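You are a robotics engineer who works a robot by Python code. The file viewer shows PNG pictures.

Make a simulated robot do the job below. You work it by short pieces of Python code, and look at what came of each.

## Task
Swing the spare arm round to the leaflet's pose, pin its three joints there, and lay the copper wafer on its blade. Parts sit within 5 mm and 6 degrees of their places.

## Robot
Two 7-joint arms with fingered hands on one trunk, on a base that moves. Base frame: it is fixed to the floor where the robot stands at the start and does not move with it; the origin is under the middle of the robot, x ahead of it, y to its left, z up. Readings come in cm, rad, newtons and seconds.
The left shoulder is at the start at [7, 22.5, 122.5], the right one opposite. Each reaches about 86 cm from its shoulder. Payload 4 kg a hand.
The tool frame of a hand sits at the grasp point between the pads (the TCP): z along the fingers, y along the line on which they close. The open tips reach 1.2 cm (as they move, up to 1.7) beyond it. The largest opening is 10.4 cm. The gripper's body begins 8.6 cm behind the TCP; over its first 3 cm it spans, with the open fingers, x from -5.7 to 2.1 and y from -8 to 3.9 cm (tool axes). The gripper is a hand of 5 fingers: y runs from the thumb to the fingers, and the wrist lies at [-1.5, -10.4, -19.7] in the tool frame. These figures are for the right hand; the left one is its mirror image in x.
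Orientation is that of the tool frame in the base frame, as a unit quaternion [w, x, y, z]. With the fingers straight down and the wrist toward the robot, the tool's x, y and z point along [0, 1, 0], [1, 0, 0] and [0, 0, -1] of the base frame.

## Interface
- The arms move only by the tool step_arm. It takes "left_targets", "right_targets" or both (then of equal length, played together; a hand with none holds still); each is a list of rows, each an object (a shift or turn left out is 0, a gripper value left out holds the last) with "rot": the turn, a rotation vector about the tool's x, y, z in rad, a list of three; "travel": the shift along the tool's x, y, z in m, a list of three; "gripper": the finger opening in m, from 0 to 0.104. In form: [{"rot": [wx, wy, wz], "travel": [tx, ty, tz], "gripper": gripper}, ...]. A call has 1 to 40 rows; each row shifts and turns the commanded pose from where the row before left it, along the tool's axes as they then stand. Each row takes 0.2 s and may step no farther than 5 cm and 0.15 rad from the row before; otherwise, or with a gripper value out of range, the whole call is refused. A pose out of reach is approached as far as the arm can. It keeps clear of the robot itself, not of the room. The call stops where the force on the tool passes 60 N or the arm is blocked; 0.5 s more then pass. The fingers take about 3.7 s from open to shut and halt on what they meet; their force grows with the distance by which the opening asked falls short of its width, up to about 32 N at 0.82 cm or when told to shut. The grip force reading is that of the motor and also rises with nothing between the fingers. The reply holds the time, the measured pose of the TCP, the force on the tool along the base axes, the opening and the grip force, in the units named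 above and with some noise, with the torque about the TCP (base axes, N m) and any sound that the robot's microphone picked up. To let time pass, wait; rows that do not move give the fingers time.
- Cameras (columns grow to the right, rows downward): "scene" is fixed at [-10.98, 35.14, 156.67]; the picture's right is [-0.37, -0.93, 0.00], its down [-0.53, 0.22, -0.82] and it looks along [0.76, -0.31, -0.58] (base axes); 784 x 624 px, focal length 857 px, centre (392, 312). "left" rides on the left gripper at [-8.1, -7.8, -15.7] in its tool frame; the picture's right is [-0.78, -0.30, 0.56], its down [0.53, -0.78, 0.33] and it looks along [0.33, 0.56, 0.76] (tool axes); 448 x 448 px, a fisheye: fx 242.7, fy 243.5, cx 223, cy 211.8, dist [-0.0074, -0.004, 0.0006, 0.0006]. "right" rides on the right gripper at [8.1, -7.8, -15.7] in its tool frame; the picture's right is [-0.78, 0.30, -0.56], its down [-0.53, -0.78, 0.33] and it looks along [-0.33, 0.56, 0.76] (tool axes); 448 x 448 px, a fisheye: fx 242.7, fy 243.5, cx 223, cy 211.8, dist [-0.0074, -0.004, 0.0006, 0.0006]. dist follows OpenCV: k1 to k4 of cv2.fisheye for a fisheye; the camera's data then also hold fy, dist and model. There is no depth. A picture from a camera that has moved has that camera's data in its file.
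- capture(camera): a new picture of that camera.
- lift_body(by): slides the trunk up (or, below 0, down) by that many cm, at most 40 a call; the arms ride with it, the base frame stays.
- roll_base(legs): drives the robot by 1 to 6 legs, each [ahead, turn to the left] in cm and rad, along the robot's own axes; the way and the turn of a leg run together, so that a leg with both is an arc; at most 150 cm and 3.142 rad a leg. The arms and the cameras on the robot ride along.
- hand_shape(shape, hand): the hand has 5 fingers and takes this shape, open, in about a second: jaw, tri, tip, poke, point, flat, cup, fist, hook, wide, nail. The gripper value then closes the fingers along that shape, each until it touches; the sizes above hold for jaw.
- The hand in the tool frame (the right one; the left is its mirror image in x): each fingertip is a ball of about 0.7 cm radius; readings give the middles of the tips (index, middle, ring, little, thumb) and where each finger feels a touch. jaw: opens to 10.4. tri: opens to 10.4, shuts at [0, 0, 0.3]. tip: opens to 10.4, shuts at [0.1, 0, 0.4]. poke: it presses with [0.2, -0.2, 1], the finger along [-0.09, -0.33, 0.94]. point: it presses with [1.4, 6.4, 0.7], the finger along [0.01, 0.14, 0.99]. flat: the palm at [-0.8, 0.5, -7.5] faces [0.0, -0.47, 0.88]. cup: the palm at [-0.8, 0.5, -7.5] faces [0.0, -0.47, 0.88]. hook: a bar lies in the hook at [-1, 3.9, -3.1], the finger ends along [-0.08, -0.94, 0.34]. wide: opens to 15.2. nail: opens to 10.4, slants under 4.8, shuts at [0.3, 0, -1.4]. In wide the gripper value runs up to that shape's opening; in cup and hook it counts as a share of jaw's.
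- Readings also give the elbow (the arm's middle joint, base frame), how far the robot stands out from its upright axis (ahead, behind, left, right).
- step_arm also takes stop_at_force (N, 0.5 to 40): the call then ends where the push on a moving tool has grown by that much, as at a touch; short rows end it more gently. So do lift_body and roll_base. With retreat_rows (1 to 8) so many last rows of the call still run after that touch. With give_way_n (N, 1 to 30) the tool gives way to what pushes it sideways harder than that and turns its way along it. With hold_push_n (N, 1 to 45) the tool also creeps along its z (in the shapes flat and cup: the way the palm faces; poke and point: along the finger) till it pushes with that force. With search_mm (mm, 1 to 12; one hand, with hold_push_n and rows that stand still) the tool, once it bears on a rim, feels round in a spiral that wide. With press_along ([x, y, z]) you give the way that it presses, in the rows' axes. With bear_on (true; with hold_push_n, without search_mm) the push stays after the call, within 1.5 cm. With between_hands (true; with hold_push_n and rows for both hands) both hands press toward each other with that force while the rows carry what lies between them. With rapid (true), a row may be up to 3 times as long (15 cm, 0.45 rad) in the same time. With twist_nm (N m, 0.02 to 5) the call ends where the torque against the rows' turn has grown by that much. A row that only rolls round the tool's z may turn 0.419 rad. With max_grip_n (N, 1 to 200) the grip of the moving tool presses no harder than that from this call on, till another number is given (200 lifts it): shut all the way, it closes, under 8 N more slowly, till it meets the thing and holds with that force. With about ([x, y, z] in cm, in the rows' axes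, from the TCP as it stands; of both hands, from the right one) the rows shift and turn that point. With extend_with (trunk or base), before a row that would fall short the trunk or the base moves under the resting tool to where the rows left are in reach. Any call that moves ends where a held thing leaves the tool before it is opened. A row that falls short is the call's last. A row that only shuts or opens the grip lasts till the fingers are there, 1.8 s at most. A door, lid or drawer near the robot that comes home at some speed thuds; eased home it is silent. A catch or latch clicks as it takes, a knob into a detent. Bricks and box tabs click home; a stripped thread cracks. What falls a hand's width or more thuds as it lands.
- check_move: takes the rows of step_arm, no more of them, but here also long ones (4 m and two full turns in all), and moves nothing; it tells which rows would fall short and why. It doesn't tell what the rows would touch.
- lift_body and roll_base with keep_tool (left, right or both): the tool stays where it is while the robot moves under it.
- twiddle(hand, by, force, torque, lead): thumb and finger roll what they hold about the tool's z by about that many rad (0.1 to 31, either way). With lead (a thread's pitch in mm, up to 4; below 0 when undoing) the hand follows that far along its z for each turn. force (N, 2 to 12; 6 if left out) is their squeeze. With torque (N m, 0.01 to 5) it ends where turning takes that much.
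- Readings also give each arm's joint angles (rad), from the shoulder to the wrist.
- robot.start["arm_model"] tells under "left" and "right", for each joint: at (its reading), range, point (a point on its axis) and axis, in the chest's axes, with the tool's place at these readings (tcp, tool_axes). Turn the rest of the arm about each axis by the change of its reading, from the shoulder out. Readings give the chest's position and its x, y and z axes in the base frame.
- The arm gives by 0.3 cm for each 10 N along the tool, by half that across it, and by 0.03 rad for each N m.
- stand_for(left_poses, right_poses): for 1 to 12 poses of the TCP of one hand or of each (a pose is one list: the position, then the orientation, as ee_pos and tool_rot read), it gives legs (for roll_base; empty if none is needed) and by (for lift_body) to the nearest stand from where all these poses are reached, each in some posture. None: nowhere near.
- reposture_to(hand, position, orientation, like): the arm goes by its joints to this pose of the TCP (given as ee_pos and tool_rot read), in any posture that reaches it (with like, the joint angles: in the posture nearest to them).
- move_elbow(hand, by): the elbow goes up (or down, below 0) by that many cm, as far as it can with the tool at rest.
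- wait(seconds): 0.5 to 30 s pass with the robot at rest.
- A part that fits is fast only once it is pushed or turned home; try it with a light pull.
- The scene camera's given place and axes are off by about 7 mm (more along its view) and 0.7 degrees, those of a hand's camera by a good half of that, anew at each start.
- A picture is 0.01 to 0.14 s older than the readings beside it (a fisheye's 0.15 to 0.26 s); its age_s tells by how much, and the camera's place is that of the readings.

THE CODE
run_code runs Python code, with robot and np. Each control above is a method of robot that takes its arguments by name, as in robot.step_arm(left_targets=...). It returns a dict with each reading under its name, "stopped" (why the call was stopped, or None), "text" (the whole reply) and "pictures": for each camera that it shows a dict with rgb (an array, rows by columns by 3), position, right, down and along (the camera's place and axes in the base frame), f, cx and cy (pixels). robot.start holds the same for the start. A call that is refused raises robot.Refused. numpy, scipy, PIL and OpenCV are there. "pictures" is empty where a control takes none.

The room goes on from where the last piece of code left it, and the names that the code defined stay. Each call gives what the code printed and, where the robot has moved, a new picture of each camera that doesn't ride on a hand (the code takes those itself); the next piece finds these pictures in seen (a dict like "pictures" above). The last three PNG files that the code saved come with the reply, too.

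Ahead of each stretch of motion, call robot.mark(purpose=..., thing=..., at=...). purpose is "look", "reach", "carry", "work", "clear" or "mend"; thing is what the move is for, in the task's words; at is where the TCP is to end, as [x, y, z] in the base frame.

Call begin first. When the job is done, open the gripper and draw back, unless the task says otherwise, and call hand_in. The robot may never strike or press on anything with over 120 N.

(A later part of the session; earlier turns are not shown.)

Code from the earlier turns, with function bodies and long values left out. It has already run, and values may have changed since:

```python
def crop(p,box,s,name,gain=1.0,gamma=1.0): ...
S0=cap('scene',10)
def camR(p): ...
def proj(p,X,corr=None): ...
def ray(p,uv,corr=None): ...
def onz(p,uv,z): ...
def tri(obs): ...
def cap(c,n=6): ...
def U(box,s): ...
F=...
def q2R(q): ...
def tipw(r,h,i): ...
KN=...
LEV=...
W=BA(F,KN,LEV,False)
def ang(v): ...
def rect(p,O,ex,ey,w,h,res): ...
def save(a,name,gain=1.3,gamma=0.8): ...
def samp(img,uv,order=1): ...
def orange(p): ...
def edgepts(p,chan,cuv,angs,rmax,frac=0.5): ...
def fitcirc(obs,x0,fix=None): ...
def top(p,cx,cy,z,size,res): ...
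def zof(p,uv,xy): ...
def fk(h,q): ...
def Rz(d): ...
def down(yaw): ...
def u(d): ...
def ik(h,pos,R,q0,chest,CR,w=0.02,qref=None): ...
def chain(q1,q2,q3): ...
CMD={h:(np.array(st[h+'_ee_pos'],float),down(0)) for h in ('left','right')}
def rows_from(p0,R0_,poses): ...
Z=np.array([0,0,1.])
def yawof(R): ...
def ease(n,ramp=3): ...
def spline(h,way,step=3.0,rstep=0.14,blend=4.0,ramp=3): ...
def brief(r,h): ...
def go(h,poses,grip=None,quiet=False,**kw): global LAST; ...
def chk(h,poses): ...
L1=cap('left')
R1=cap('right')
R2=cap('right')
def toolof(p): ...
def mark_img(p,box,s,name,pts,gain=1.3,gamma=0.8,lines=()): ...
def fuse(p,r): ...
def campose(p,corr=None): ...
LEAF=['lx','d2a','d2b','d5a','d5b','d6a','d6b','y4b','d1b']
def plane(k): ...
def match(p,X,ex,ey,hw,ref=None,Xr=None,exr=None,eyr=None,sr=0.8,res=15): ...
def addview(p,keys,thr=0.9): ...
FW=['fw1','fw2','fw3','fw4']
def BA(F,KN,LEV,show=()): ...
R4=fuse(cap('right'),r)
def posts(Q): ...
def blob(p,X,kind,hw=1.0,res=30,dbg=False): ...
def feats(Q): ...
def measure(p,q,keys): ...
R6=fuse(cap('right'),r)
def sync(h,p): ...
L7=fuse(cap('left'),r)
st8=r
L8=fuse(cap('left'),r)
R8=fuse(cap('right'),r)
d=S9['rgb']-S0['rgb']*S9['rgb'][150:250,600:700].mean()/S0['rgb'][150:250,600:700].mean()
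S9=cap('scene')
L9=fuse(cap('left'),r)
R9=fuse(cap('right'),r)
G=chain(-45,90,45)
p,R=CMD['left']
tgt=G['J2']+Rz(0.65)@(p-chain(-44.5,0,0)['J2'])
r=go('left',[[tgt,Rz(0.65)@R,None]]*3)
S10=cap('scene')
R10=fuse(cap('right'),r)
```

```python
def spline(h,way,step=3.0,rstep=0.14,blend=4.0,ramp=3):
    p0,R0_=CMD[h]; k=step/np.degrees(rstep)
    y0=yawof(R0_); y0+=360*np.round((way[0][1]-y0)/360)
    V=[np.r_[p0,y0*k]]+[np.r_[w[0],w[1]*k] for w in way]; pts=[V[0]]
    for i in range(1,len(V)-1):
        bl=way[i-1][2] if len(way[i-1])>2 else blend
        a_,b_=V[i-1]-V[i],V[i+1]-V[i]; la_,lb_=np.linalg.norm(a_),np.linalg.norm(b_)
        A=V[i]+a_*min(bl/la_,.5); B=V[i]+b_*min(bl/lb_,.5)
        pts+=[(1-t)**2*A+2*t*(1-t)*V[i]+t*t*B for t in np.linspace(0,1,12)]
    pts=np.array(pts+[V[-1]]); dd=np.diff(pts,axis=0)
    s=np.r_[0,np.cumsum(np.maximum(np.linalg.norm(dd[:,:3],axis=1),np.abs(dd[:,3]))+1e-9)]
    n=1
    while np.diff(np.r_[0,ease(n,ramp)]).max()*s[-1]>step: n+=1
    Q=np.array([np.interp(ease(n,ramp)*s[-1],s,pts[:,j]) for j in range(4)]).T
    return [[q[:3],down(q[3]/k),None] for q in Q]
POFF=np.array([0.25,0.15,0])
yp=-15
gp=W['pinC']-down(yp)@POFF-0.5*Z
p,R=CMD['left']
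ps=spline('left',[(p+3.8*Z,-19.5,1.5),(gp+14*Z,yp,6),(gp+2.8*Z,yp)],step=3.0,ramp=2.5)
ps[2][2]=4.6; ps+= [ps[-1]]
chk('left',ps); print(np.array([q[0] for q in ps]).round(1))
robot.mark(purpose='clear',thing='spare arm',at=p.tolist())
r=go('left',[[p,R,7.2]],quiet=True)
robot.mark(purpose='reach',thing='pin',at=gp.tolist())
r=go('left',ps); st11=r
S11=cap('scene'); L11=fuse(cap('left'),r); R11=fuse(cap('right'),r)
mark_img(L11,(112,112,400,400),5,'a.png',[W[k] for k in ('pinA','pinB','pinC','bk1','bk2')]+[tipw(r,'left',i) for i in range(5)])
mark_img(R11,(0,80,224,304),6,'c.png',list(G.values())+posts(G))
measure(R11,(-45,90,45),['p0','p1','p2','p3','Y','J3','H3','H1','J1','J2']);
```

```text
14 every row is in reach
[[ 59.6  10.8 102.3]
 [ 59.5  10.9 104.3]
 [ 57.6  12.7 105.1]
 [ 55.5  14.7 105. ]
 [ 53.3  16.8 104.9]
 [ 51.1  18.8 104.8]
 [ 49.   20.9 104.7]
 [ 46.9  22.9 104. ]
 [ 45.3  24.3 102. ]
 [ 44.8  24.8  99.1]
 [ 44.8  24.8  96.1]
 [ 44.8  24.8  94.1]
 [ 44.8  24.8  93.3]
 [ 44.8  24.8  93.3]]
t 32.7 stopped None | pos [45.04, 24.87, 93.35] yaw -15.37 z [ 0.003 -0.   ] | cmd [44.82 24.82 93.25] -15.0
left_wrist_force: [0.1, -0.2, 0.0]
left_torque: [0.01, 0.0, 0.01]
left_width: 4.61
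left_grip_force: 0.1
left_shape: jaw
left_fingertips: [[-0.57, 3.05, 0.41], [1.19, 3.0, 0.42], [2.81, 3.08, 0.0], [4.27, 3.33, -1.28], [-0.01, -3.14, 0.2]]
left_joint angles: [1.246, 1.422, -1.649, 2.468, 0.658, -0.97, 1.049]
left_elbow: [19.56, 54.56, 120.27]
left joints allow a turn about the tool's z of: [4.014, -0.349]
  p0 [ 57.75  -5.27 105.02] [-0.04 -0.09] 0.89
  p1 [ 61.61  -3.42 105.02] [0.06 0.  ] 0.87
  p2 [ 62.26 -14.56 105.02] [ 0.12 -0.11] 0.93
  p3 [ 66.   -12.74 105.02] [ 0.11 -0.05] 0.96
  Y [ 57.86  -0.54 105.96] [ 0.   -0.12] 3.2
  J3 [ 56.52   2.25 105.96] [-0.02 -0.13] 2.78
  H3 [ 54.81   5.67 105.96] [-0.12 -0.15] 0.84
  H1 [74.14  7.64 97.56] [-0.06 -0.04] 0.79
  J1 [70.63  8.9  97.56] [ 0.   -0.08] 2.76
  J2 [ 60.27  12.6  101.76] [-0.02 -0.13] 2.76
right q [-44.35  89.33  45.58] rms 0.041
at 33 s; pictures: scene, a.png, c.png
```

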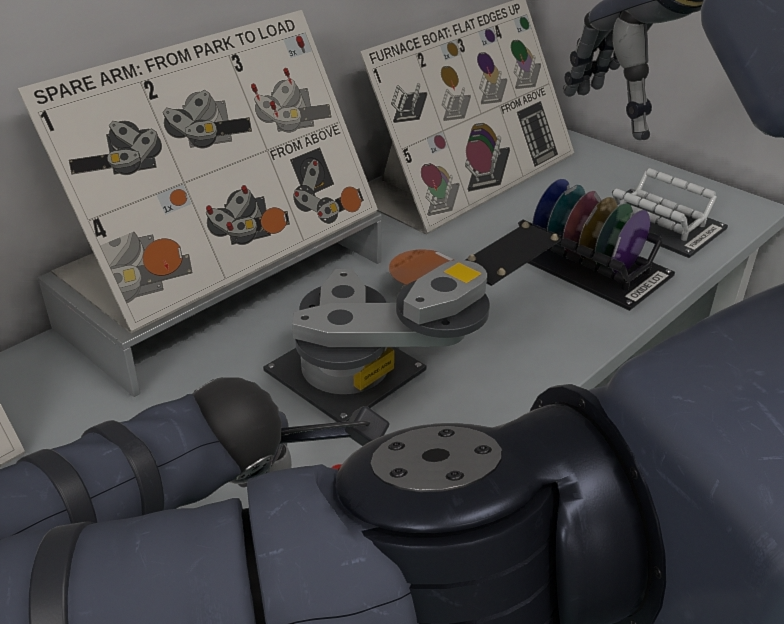

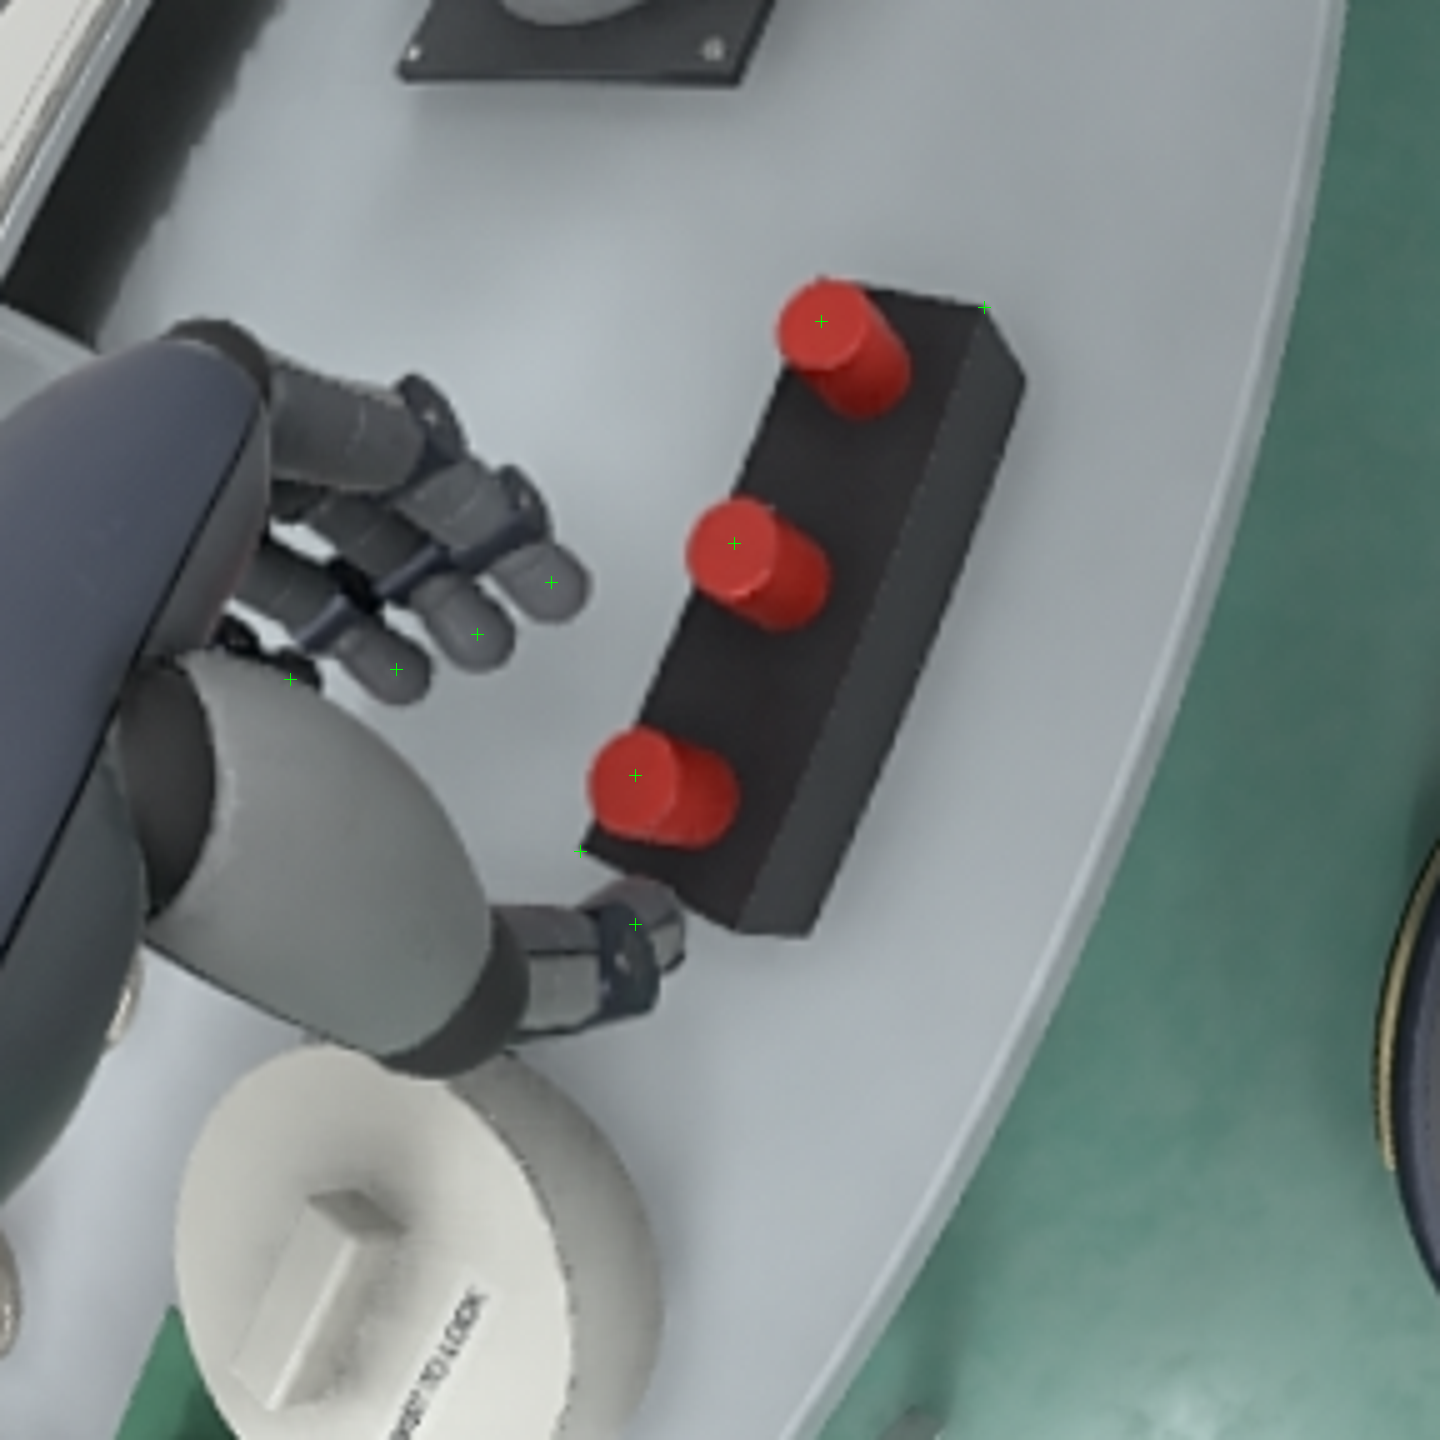

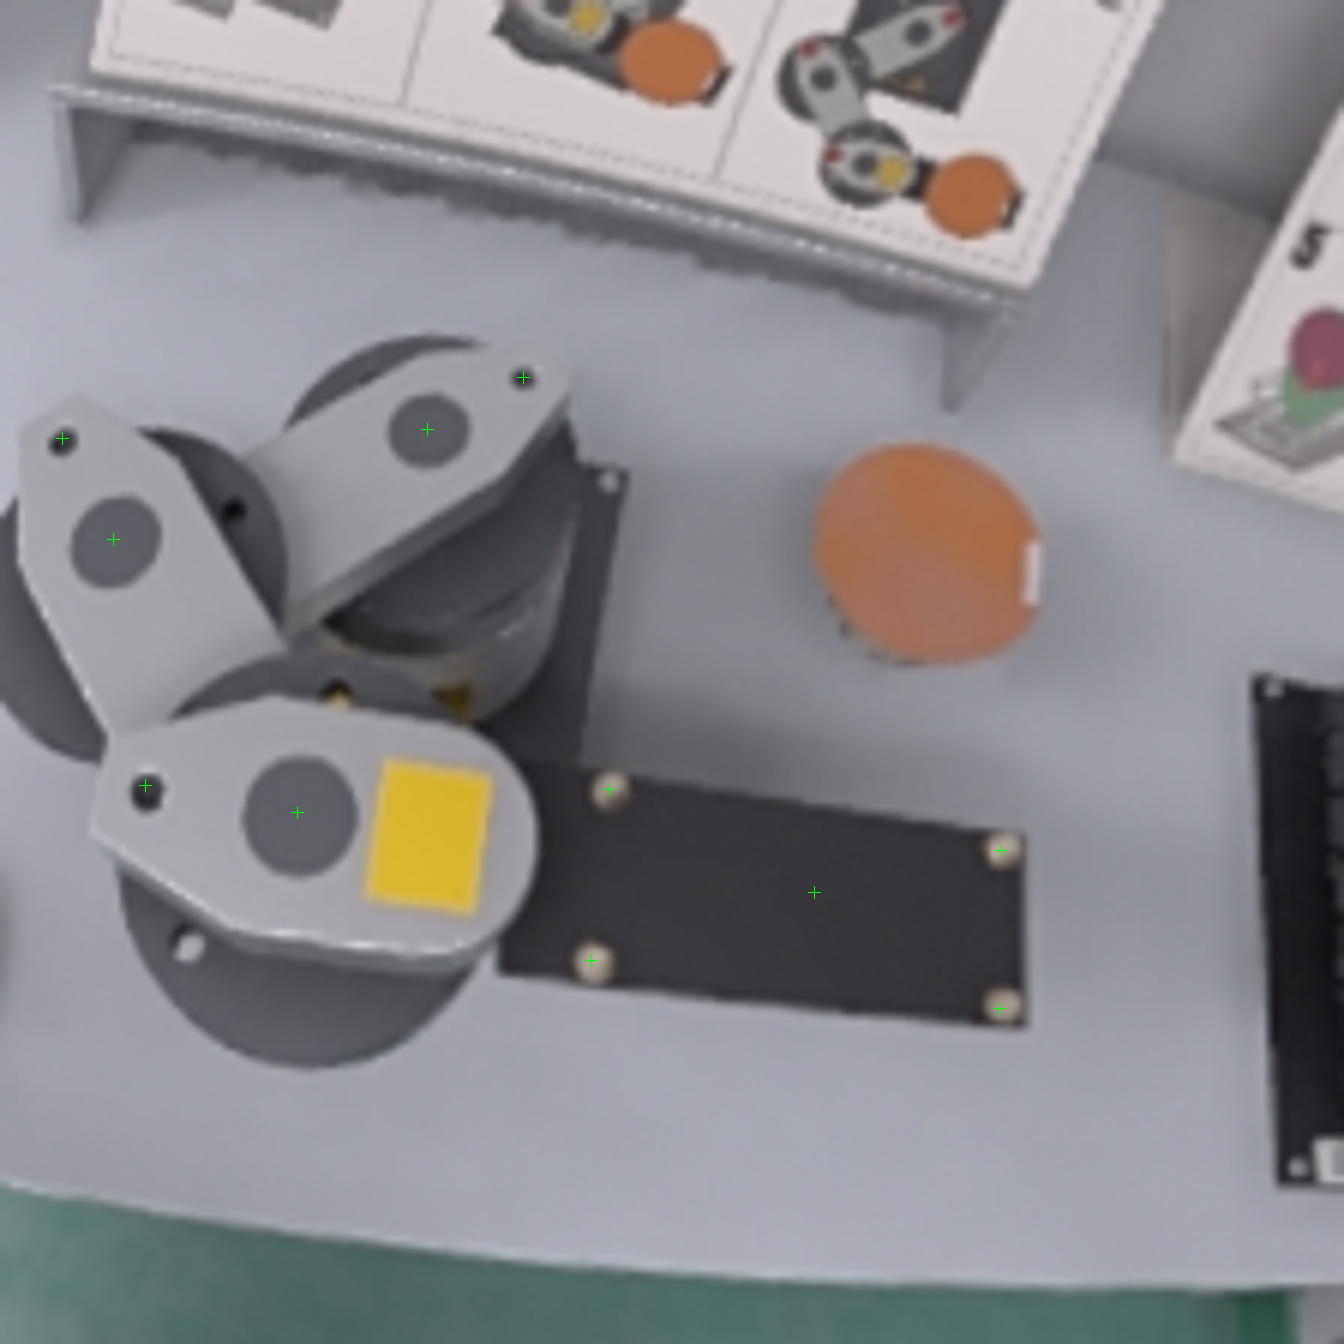

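```python
l11=U((112,112),5)
for k,uv in (('pinC',l11(633,783)),('pinB',l11(732,549)),('pinA',l11(822,327))):
    X=onz(L11,uv,90.96); print(k,X.round(2),W[k].round(2),(L11['Rt'].T@(X-L11['tcp'])).round(2))
print(L11['tcp'])
qn,on=measure(S11,(-45,90,45),['p0','p1','p2','p3','Y','J3','J1','J2']); measure(S11,(-45,90,45),['H1','H2','H3'])
def circ(C,r_,n=40,ex=np.array([1.,0,0]),ey=np.array([0,1.,0])): t=np.linspace(0,2*np.pi,n); return C+r_*(np.cos(t)[:,None]*ex+np.sin(t)[:,None]*ey)
Xc=onz(L11,l11(633,783),90.96)
mark_img(L11,(210,240,280,300),16,'a.png',[Xc],lines=[circ(Xc,.9),circ(Xc-2.2*Z,.9)])
```

```text
pinC [44.94 25.14 90.96] [45.03 25.02 90.95] [ 0.2  -0.16  2.44]
pinB [46.85 21.04 90.96] [46.93 20.94 90.95] [-3.25  2.77  2.43]
pinA [48.72 16.97 90.96] [48.83 16.89 90.96] [-6.68  5.65  2.43]
[45.03173172 24.89822052 93.39519923]
  p0 [ 57.82  -5.21 105.02] [ 0.03 -0.03] 1.12
  p1 [ 61.55  -3.35 105.02] [-0.    0.08] 1.3
  p2 [ 62.27 -14.41 105.02] [0.13 0.04] 1.17
  p3 [ 66.02 -12.62 105.02] [0.13 0.07] 1.2
  Y [ 57.86  -0.45 105.96] [ 0.   -0.03] 3.2
  J3 [ 56.53   2.34 105.96] [-0.02 -0.05] 2.79
  J1 [70.62  8.97 97.56] [-0.01 -0.01] 2.78
  J2 [ 60.26  12.67 101.76] [-0.03 -0.05] 2.79
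scene q [-44.78  89.62  45.78] rms 0.017
  H1 [74.1   7.72 97.56] [-0.1   0.03] 0.8
  H2 [ 61.45  16.27 101.76] [-0.13 -0.03] 0.83
  H3 [ 54.79   5.79 105.96] [-0.15 -0.03] 0.85
scene q [-44.83  89.81  46.81] rms 0.056
at 33 s; pictures: a.png
```

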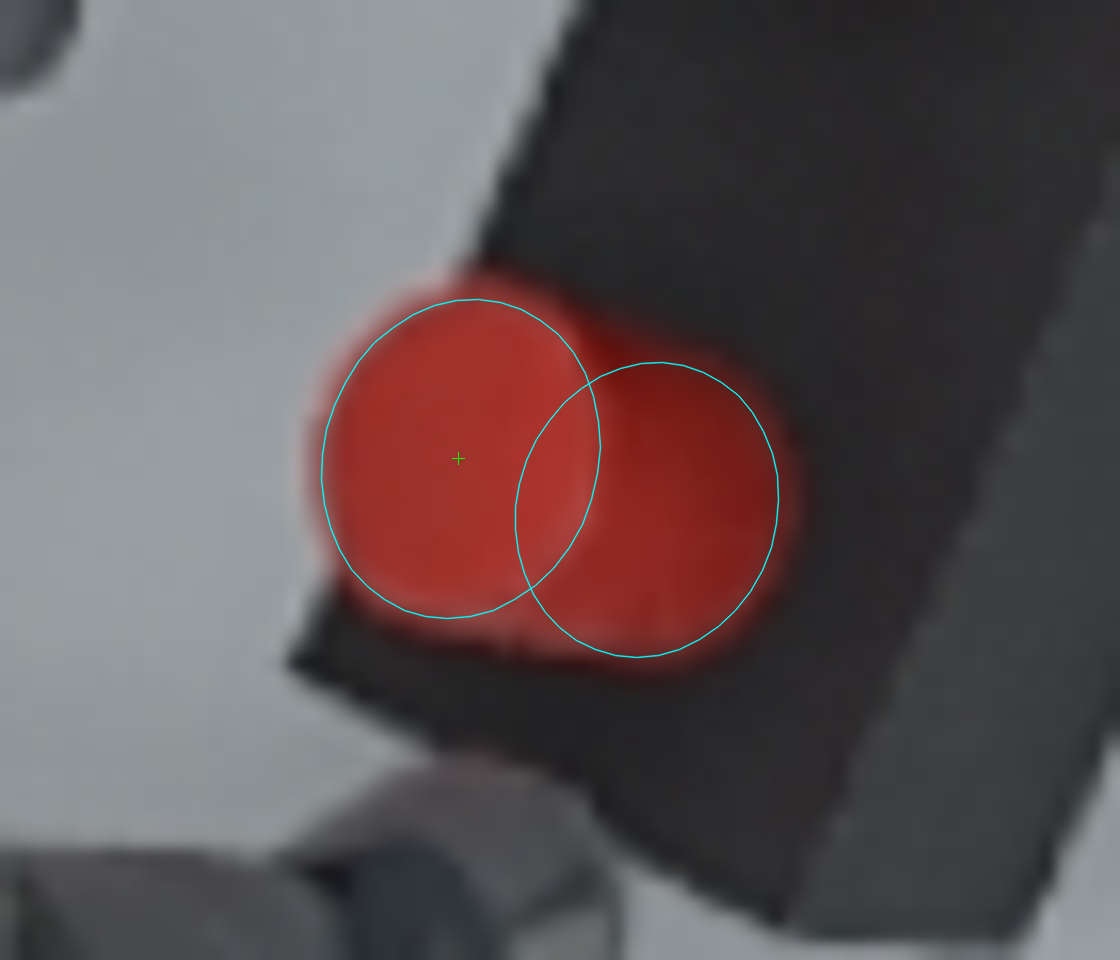

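```python
p,R=CMD['left']
r=go('left',spline('left',[(p+R@np.array([-0.1,-0.2,2.9]),yp)],step=1.2,ramp=2),stop_at_force=6)
if not r['stopped']:
    p,R=CMD['left']; r=go('left',[[p,R,0.3]]*3,max_grip_n=14)
L12=fuse(cap('left'),r); st12=r; print(L12['tcp'])
mark_img(L12,(170,200,300,320),10,'a.png',[W['pinC']]+[tipw(r,'left',i) for i in range(5)],lines=[circ(W['pinC'],1),circ(W['pinC']-2.2*Z,1)])
```

```text
t 34.4 stopped None | pos [44.95, 24.78, 90.32] yaw -15.37 z [0.002 0.001] | cmd [44.6  24.77 90.35] -15.0
left_wrist_force: [0.1, 0.2, -0.1]
left_torque: [0.02, 0.01, -0.07]
left_width: 4.61
left_grip_force: 0.1
left_shape: jaw
left_fingertips: [[-0.57, 3.05, 0.41], [1.19, 3.0, 0.42], [2.81, 3.08, 0.0], [4.27, 3.33, -1.28], [-0.01, -3.14, 0.2]]
left_joint angles: [1.271, 1.388, -1.787, 2.428, 0.534, -0.92, 1.126]
left_elbow: [20.52, 54.55, 119.72]
left joints allow a turn about the tool's z of: [4.014, -1.745]
t 36.6 stopped None | pos [44.94, 24.77, 90.33] yaw -15.37 z [0.002 0.001] | cmd [44.6  24.77 90.35] -15.0
left_wrist_force: [-0.5, -0.5, -0.3]
left_mean force: [-0.15, -0.2, 0.11]
left_torque: [0.03, -0.02, -0.02]
left_width: 1.0
left_grip_force: 9.6
left_shape: jaw
left_fingertips: [[-0.6, 1.05, 0.39], [1.13, 1.2, 0.37], [2.75, 0.66, 0.16], [4.33, 0.81, -1.13], [-0.11, -1.38, 0.29]]
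left_touch: [[-0.22, 0.74, 0.4], [0.83, 0.83, 0.36], -, -, [0.09, -0.92, 0.28]]
left_joint angles: [1.271, 1.388, -1.787, 2.428, 0.534, -0.92, 1.126]
left_elbow: [20.52, 54.55, 119.72]
left joints allow a turn about the tool's z of: [4.014, -1.745]
[44.97671492 24.80411994 90.47180882]
at 37 s; pictures: scene, a.png
```

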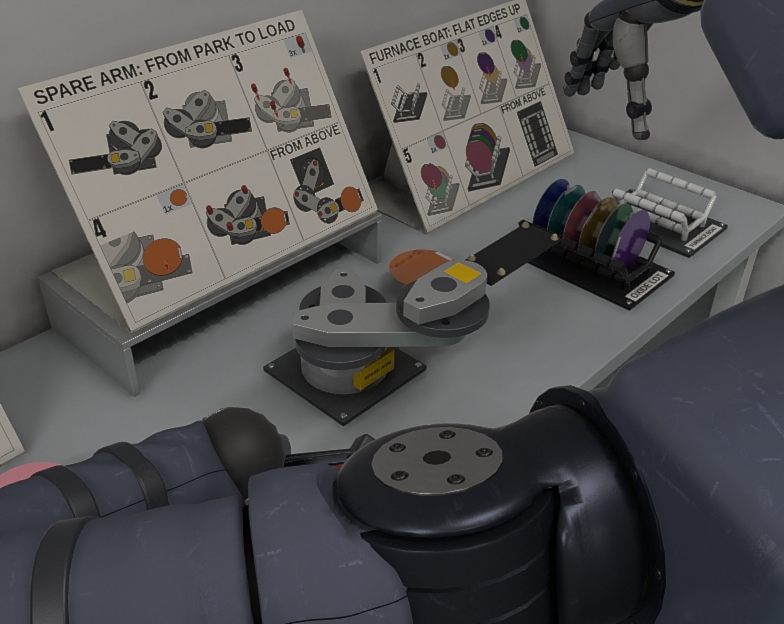

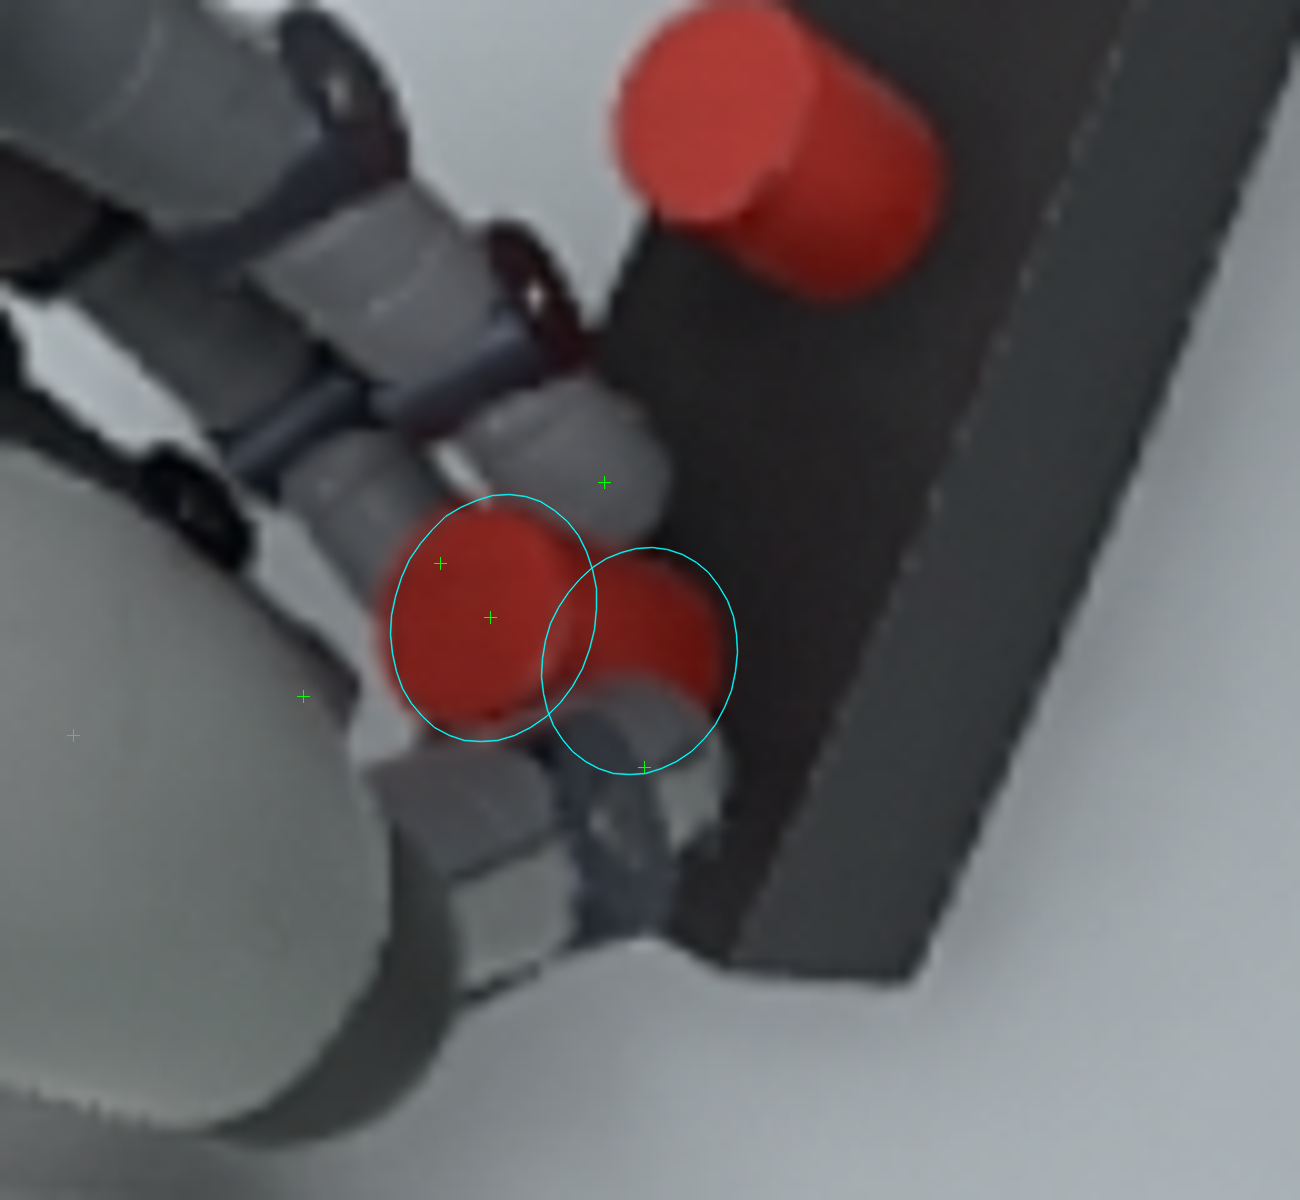

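```python
Gn=chain(-44.7,89.6,45.6)
POFF=np.array([0.25,0.0,0]); yh=-65
p,R=CMD['left']; h1=Gn['H1']-down(yh)@POFF
robot.mark(purpose='carry',thing='pin',at=(h1+1.65*Z).tolist())
lift=[[p+z*Z,R,None] for z in (0.5,1.4,2.7,4.4)]
save_=CMD['left']; CMD['left']=(lift[-1][0],R)
ps=spline('left',[(np.r_[p[:2],109.5],-25,7),(np.r_[h1[:2],109.5],yh,3),(h1+5.8*Z,yh)],step=3.4,ramp=2.5)
CMD['left']=save_; ps=lift+ps[1:]+[ps[-1]]*2
chk('left',ps); print(np.array([q[0] for q in ps]).round(1))
r=go('left',ps); st13=r
S13=cap('scene'); L13=fuse(cap('left'),r); R13=fuse(cap('right'),r); print(L13['tcp'],h1)
def pinlines(t,Rt,off=POFF,top_=-0.55,ln=3.0):
    c0=t+Rt@(off+[0,0,top_]); c1=t+Rt@(off+[0,0,top_+2.2]); c2=t+Rt@(off+[0,0,top_+2.2+ln])
    return [circ(c0,1),circ(c1,1),circ(c2,.3),np.array([c0,c2])]
def around(p,X,hw): uv=proj(p,X)[0]; x,y=int(uv[0]),int(uv[1]); return (x-hw,y-hw,x+hw,y+hw)
def three(S,L,Rr,H,ln):
    for p,n,hw in ((S,'a.png',50),(L,'b.png',50),(Rr,'c.png',40)): mark_img(p,around(p,H+3*Z,hw),500//hw,n,[H],1.5,0.7,lines=ln)
three(S13,L13,R13,Gn['H1'],pinlines(L13['tcp'],L13['Rt']))
```

```text
23 every row is in reach
[[ 44.6  24.8  90.9]
 [ 44.6  24.8  91.8]
 [ 44.6  24.8  93.1]
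 [ 44.6  24.8  94.8]
 [ 44.6  24.8  97.9]
 [ 44.6  24.8 101.1]
 [ 44.7  24.7 104.3]
 [ 45.6  24.2 107.3]
 [ 47.8  22.9 109.1]
 [ 50.6  21.3 109.5]
 [ 53.4  19.6 109.5]
 [ 56.2  18.  109.5]
 [ 59.   16.4 109.5]
 [ 61.7  14.8 109.5]
 [ 64.5  13.1 109.5]
 [ 67.3  11.5 109.5]
 [ 70.1   9.9 109.5]
 [ 72.9   8.3 109.2]
 [ 74.    7.6 106.5]
 [ 74.    7.6 104.3]
 [ 74.    7.6 103.4]
 [ 74.    7.6 103.4]
 [ 74.    7.6 103.4]]
t 41.4 stopped None | pos [74.1, 7.95, 103.1] yaw -65.04 z [-0.002  0.002] | cmd [ 73.98   7.6  103.36] -65.0
left_wrist_force: [-0.8, -0.2, 0.5]
left_mean force: [-0.05, -0.01, -0.48]
left_torque: [-0.03, 0.0, 0.0]
left_width: 1.0
left_grip_force: 13.8
left_shape: jaw
left_fingertips: [[-0.75, 0.97, 0.28], [1.13, 1.2, 0.37], [2.75, 0.66, 0.16], [4.33, 0.81, -1.13], [0.05, -1.39, 0.31]]
left_touch: [[-0.36, 0.72, 0.44], [0.78, 0.86, 0.4], -, -, [0.14, -0.96, 0.32]]
left_joint angles: [1.504, 0.393, -1.407, 0.988, 1.801, -1.112, -0.62]
left_elbow: [44.62, 32.99, 120.62]
left joints allow a turn about the tool's z of: [0.524, -2.618]
[ 74.15324177   7.82665131 103.20354551] [73.98324137  7.59962947 97.56      ]
at 41 s; pictures: scene, a.png, b.png, c.png
```

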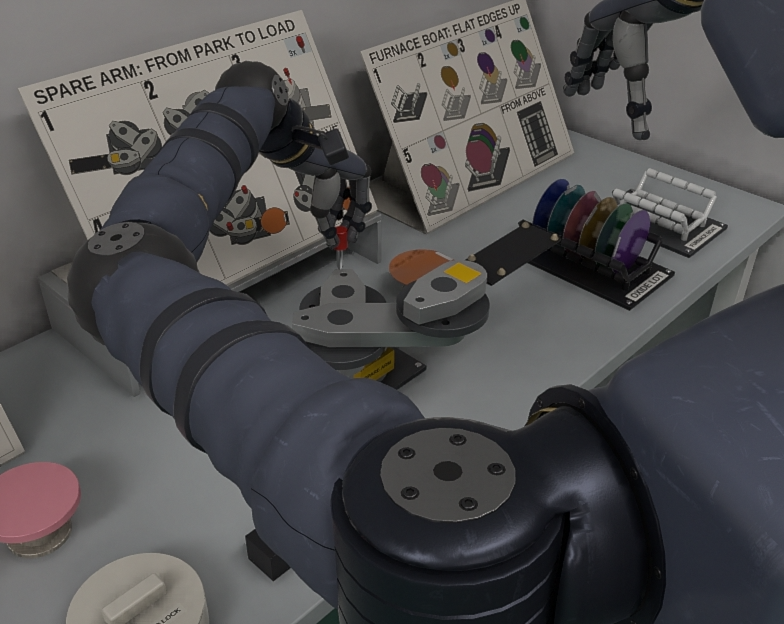

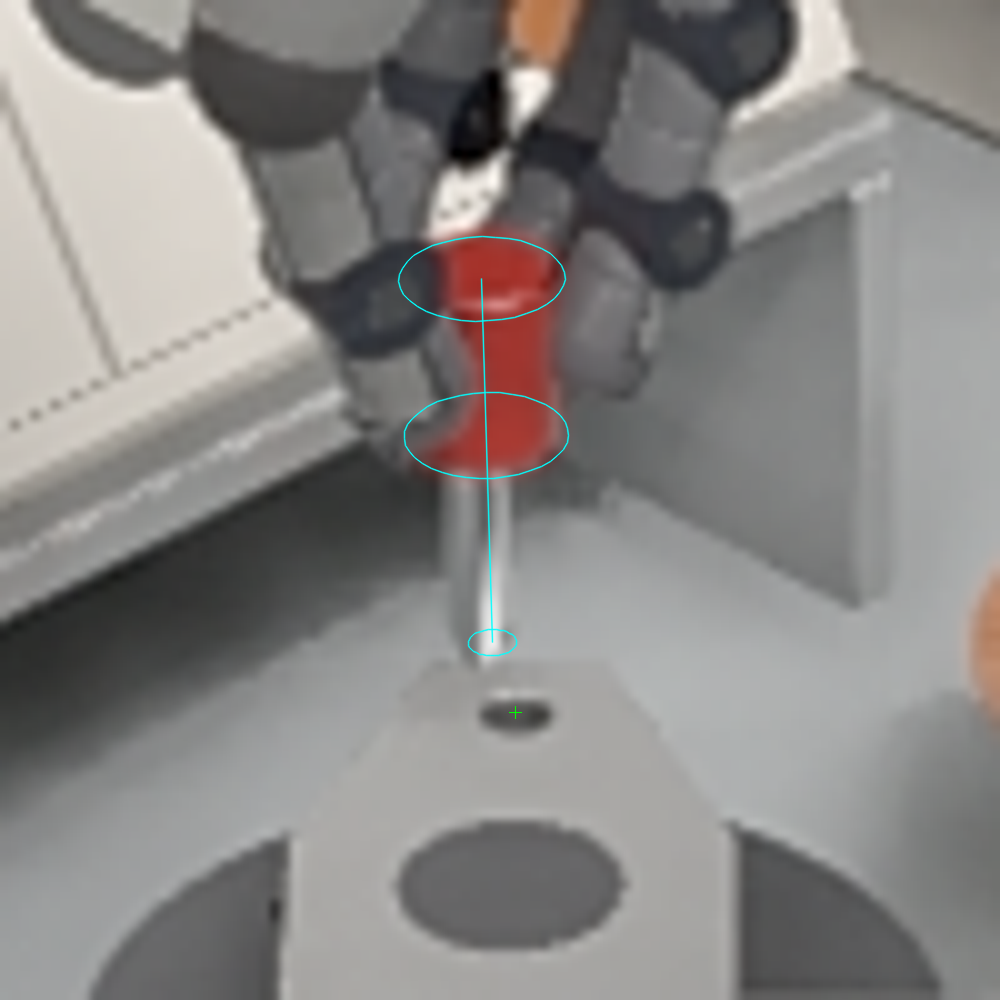

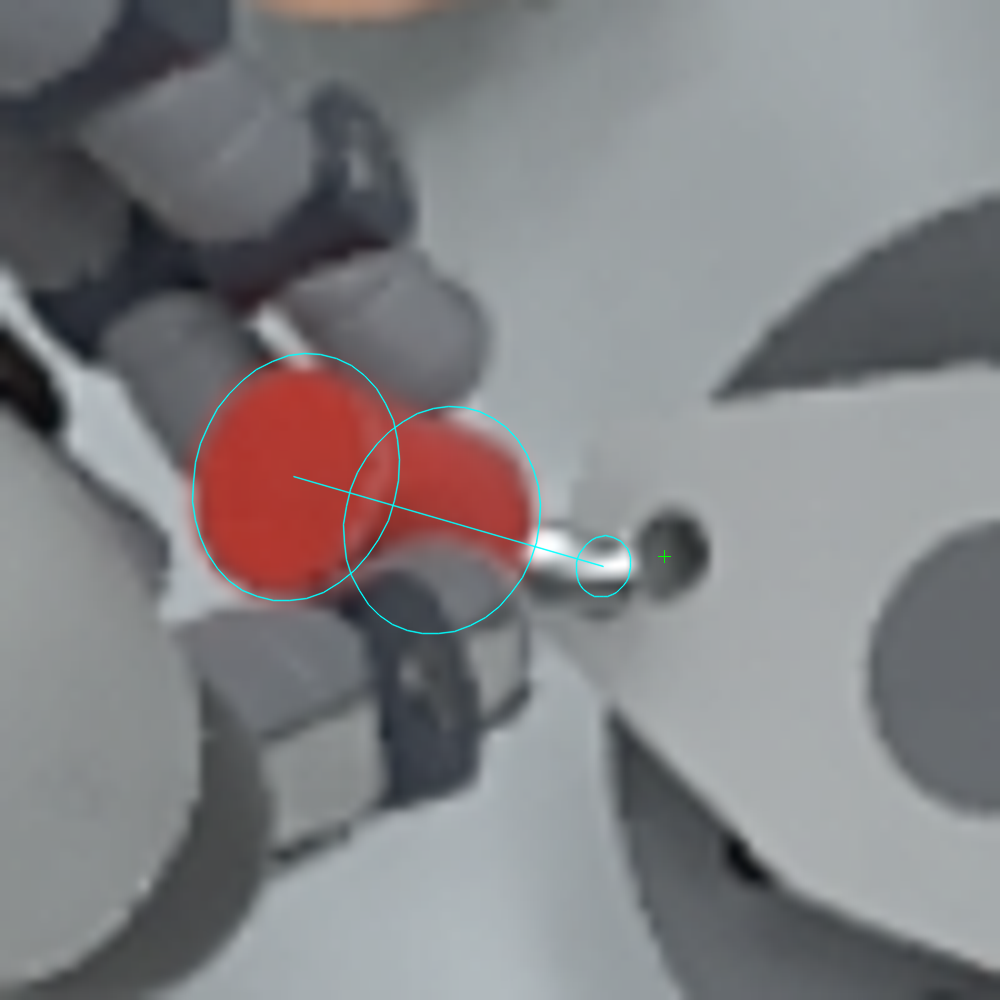

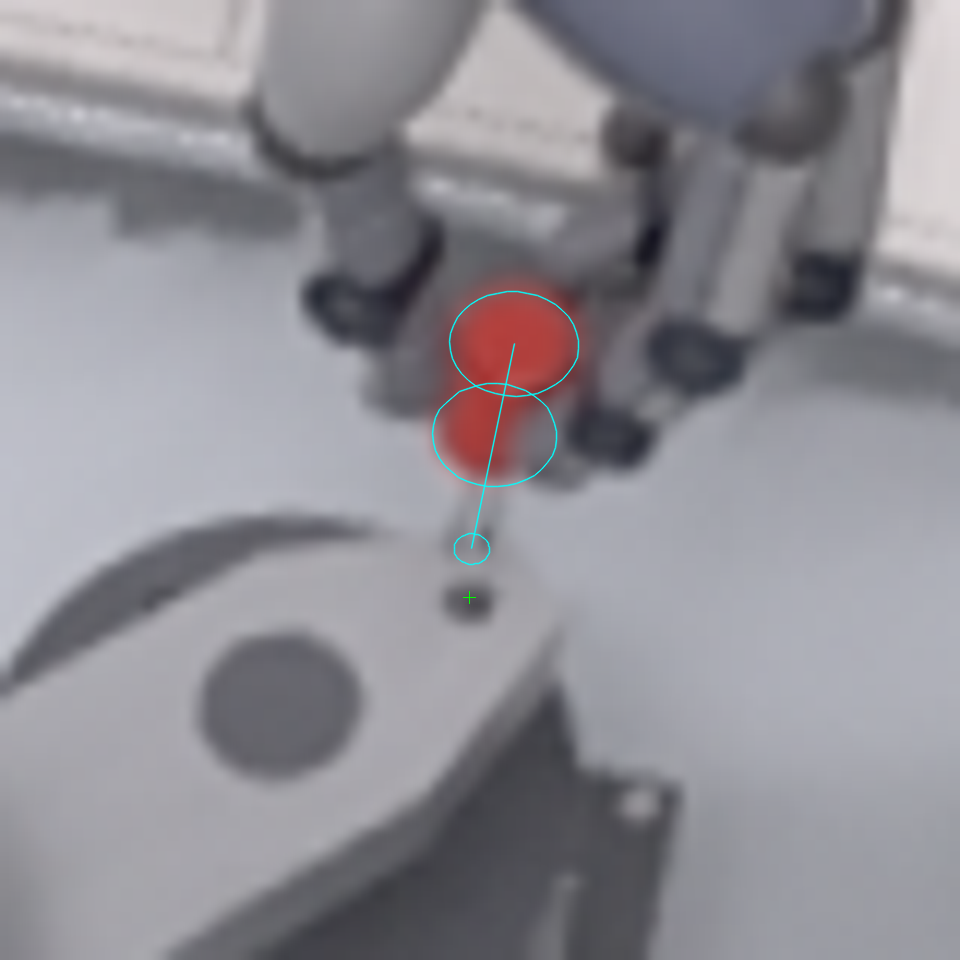

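```python
p,R=CMD['left']; d=np.array([-0.29,-0.32,0])
zs=np.cumsum([.2,.2,.25,.25,.25,.3,.4,.5,.5,.5,.4,.25,.2])
ps=[[p+d-z*Z,R,None] for z in zs]
robot.mark(purpose='work',thing='pin',at=ps[-1][0].tolist())
r=go('left',ps,stop_at_force=5); st14=r
S14=cap('scene'); L14=fuse(cap('left'),r); R14=fuse(cap('right'),r); print(L14['tcp'],h1)
def seated(H): return [circ(H,1),circ(H+2.2*Z,1)]
three(S14,L14,R14,Gn['H1'],seated(Gn['H1']))
```

```text
t 44.3 stopped None | pos [73.87, 7.39, 99.05] yaw -65.04 z [-0.002  0.002] | cmd [73.69  7.28 99.16] -65.0
left_wrist_force: [1.3, 3.0, 3.8]
left_torque: [0.04, -0.02, 0.01]
left_width: 1.02
left_grip_force: 14.1
left_shape: jaw
left_fingertips: [[-0.75, 0.97, 0.28], [1.13, 1.2, 0.37], [2.75, 0.66, 0.16], [4.33, 0.81, -1.13], [0.05, -1.39, 0.31]]
left_touch: [[-0.35, 0.53, 0.31], [0.86, 0.84, 0.43], -, -, [0.11, -0.9, 0.29]]
left_joint angles: [1.435, 0.389, -1.407, 0.998, 1.765, -1.052, -0.63]
left_elbow: [44.07, 33.34, 118.59]
left joints allow a turn about the tool's z of: [0.524, -2.618]
[73.81566127  7.38670026 99.152891  ] [73.98324137  7.59962947 97.56      ]
at 44 s; pictures: scene, a.png, b.png, c.png
```

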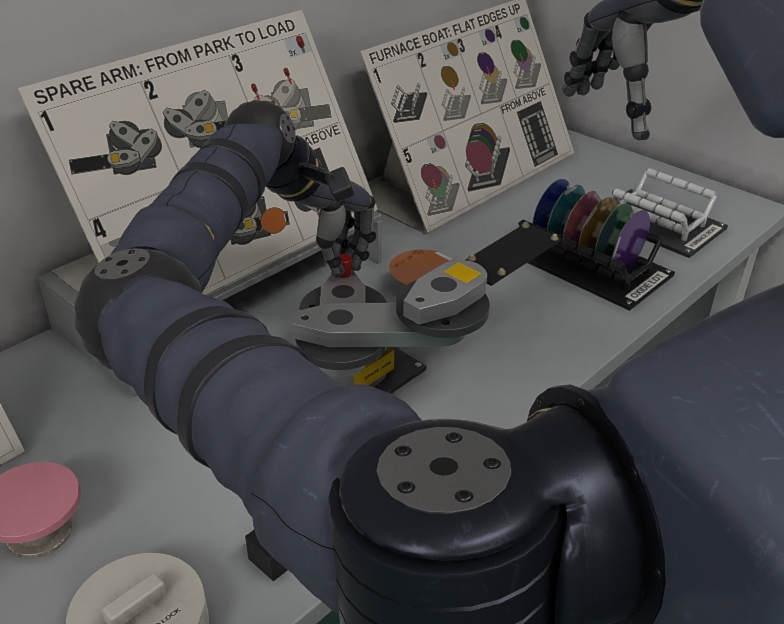

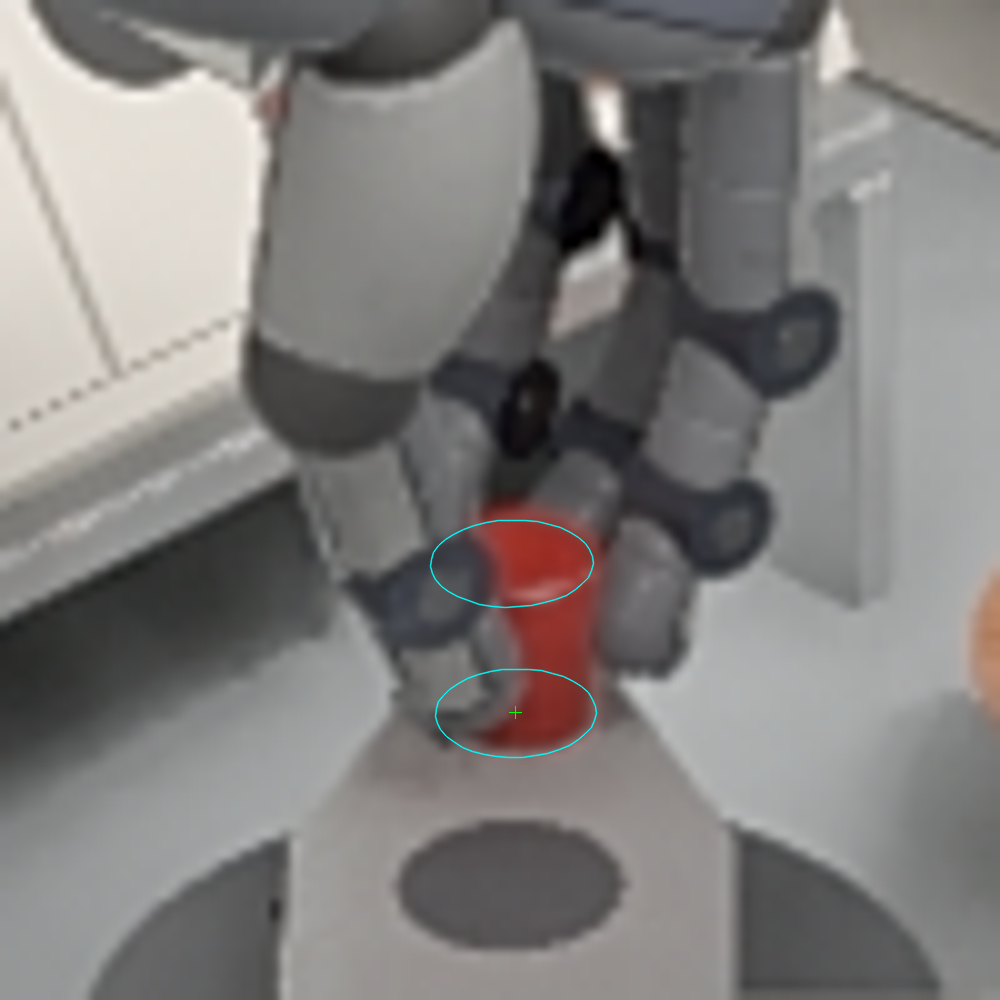

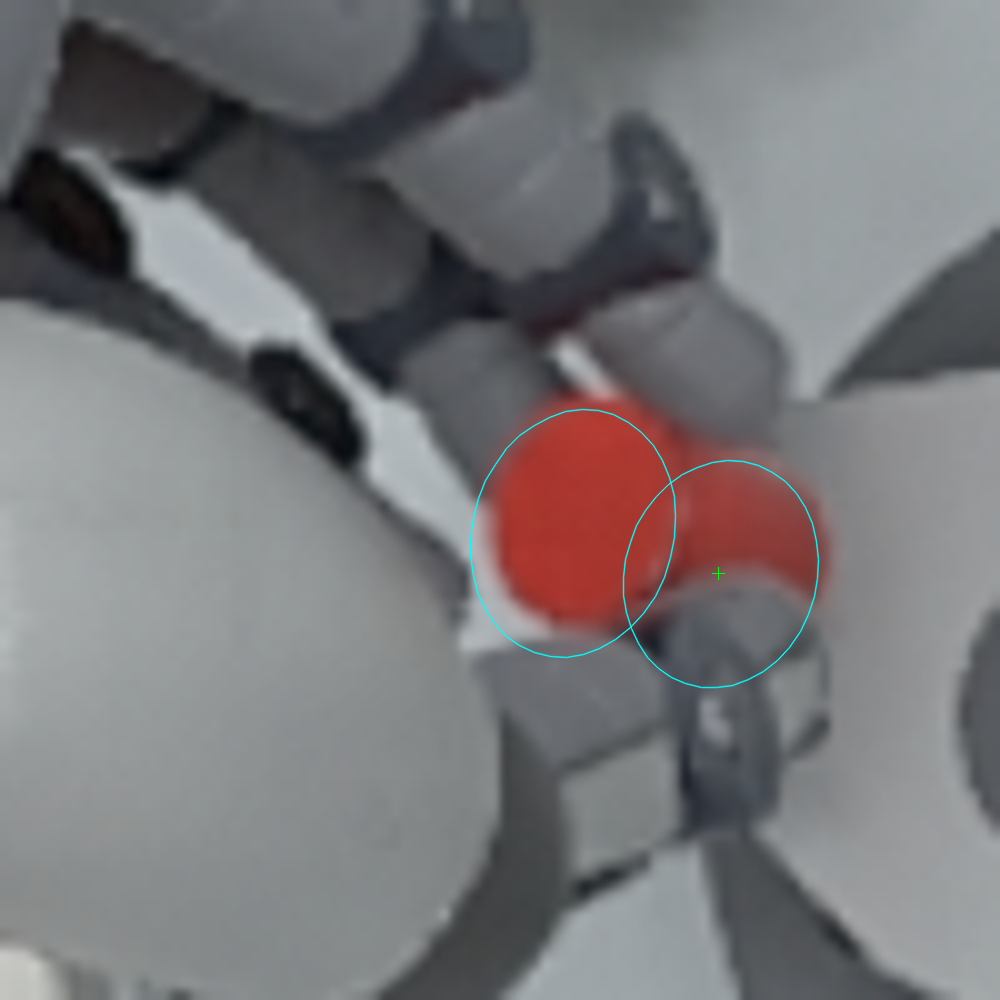

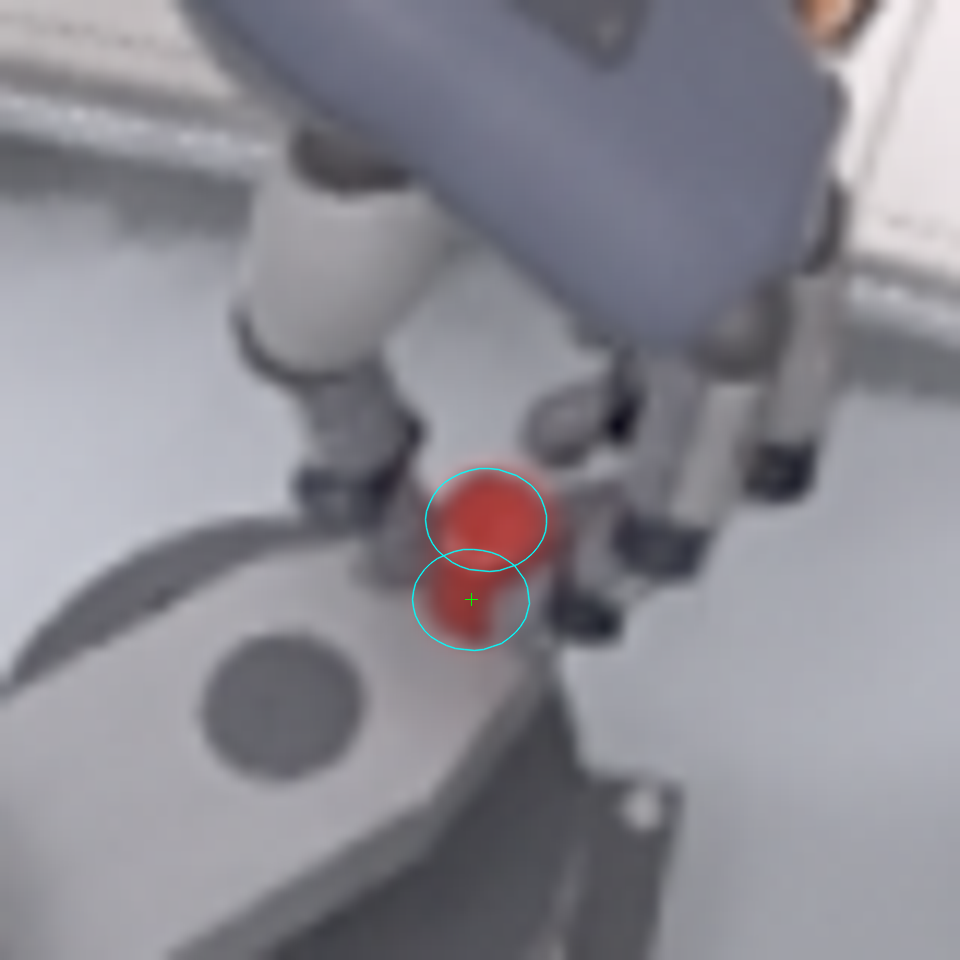

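```python
p,R=CMD['left']; d=np.array([0.07,0.17,0])
r=go('left',[[p+d-z*Z,R,None] for z in (.12,.24,.34,.34,.34)],stop_at_force=8); st15=r
S15=cap('scene'); L15=fuse(cap('left'),r); R15=fuse(cap('right'),r); print(L15['tcp'],h1)
three(S15,L15,R15,Gn['H1'],seated(Gn['H1']))
```

```text
t 45.4 stopped None | pos [73.97, 7.5, 99.16] yaw -64.93 z [0. 0.] | cmd [73.76  7.45 98.82] -65.0
left_wrist_force: [0.7, 0.1, 5.9]
left_mean force: [0.33, -0.08, 4.83]
left_torque: [0.0, -0.03, -0.01]
left_width: 1.03
left_grip_force: 14.0
left_shape: jaw
left_fingertips: [[-0.75, 0.97, 0.28], [1.13, 1.2, 0.37], [2.75, 0.66, 0.16], [4.33, 0.81, -1.13], [-0.12, -1.38, 0.24]]
left_touch: [[-0.4, 0.6, 0.38], [0.74, 0.87, 0.43], -, -, [0.13, -0.87, 0.2]]
left_joint angles: [1.431, 0.389, -1.403, 0.993, 1.768, -1.052, -0.639]
left_elbow: [43.77, 32.95, 118.57]
left joints allow a turn about the tool's z of: [0.524, -2.618]
[73.93127191  7.42441708 99.18643029] [73.98324137  7.59962947 97.56      ]
at 45 s; pictures: scene, a.png, b.png, c.png
```

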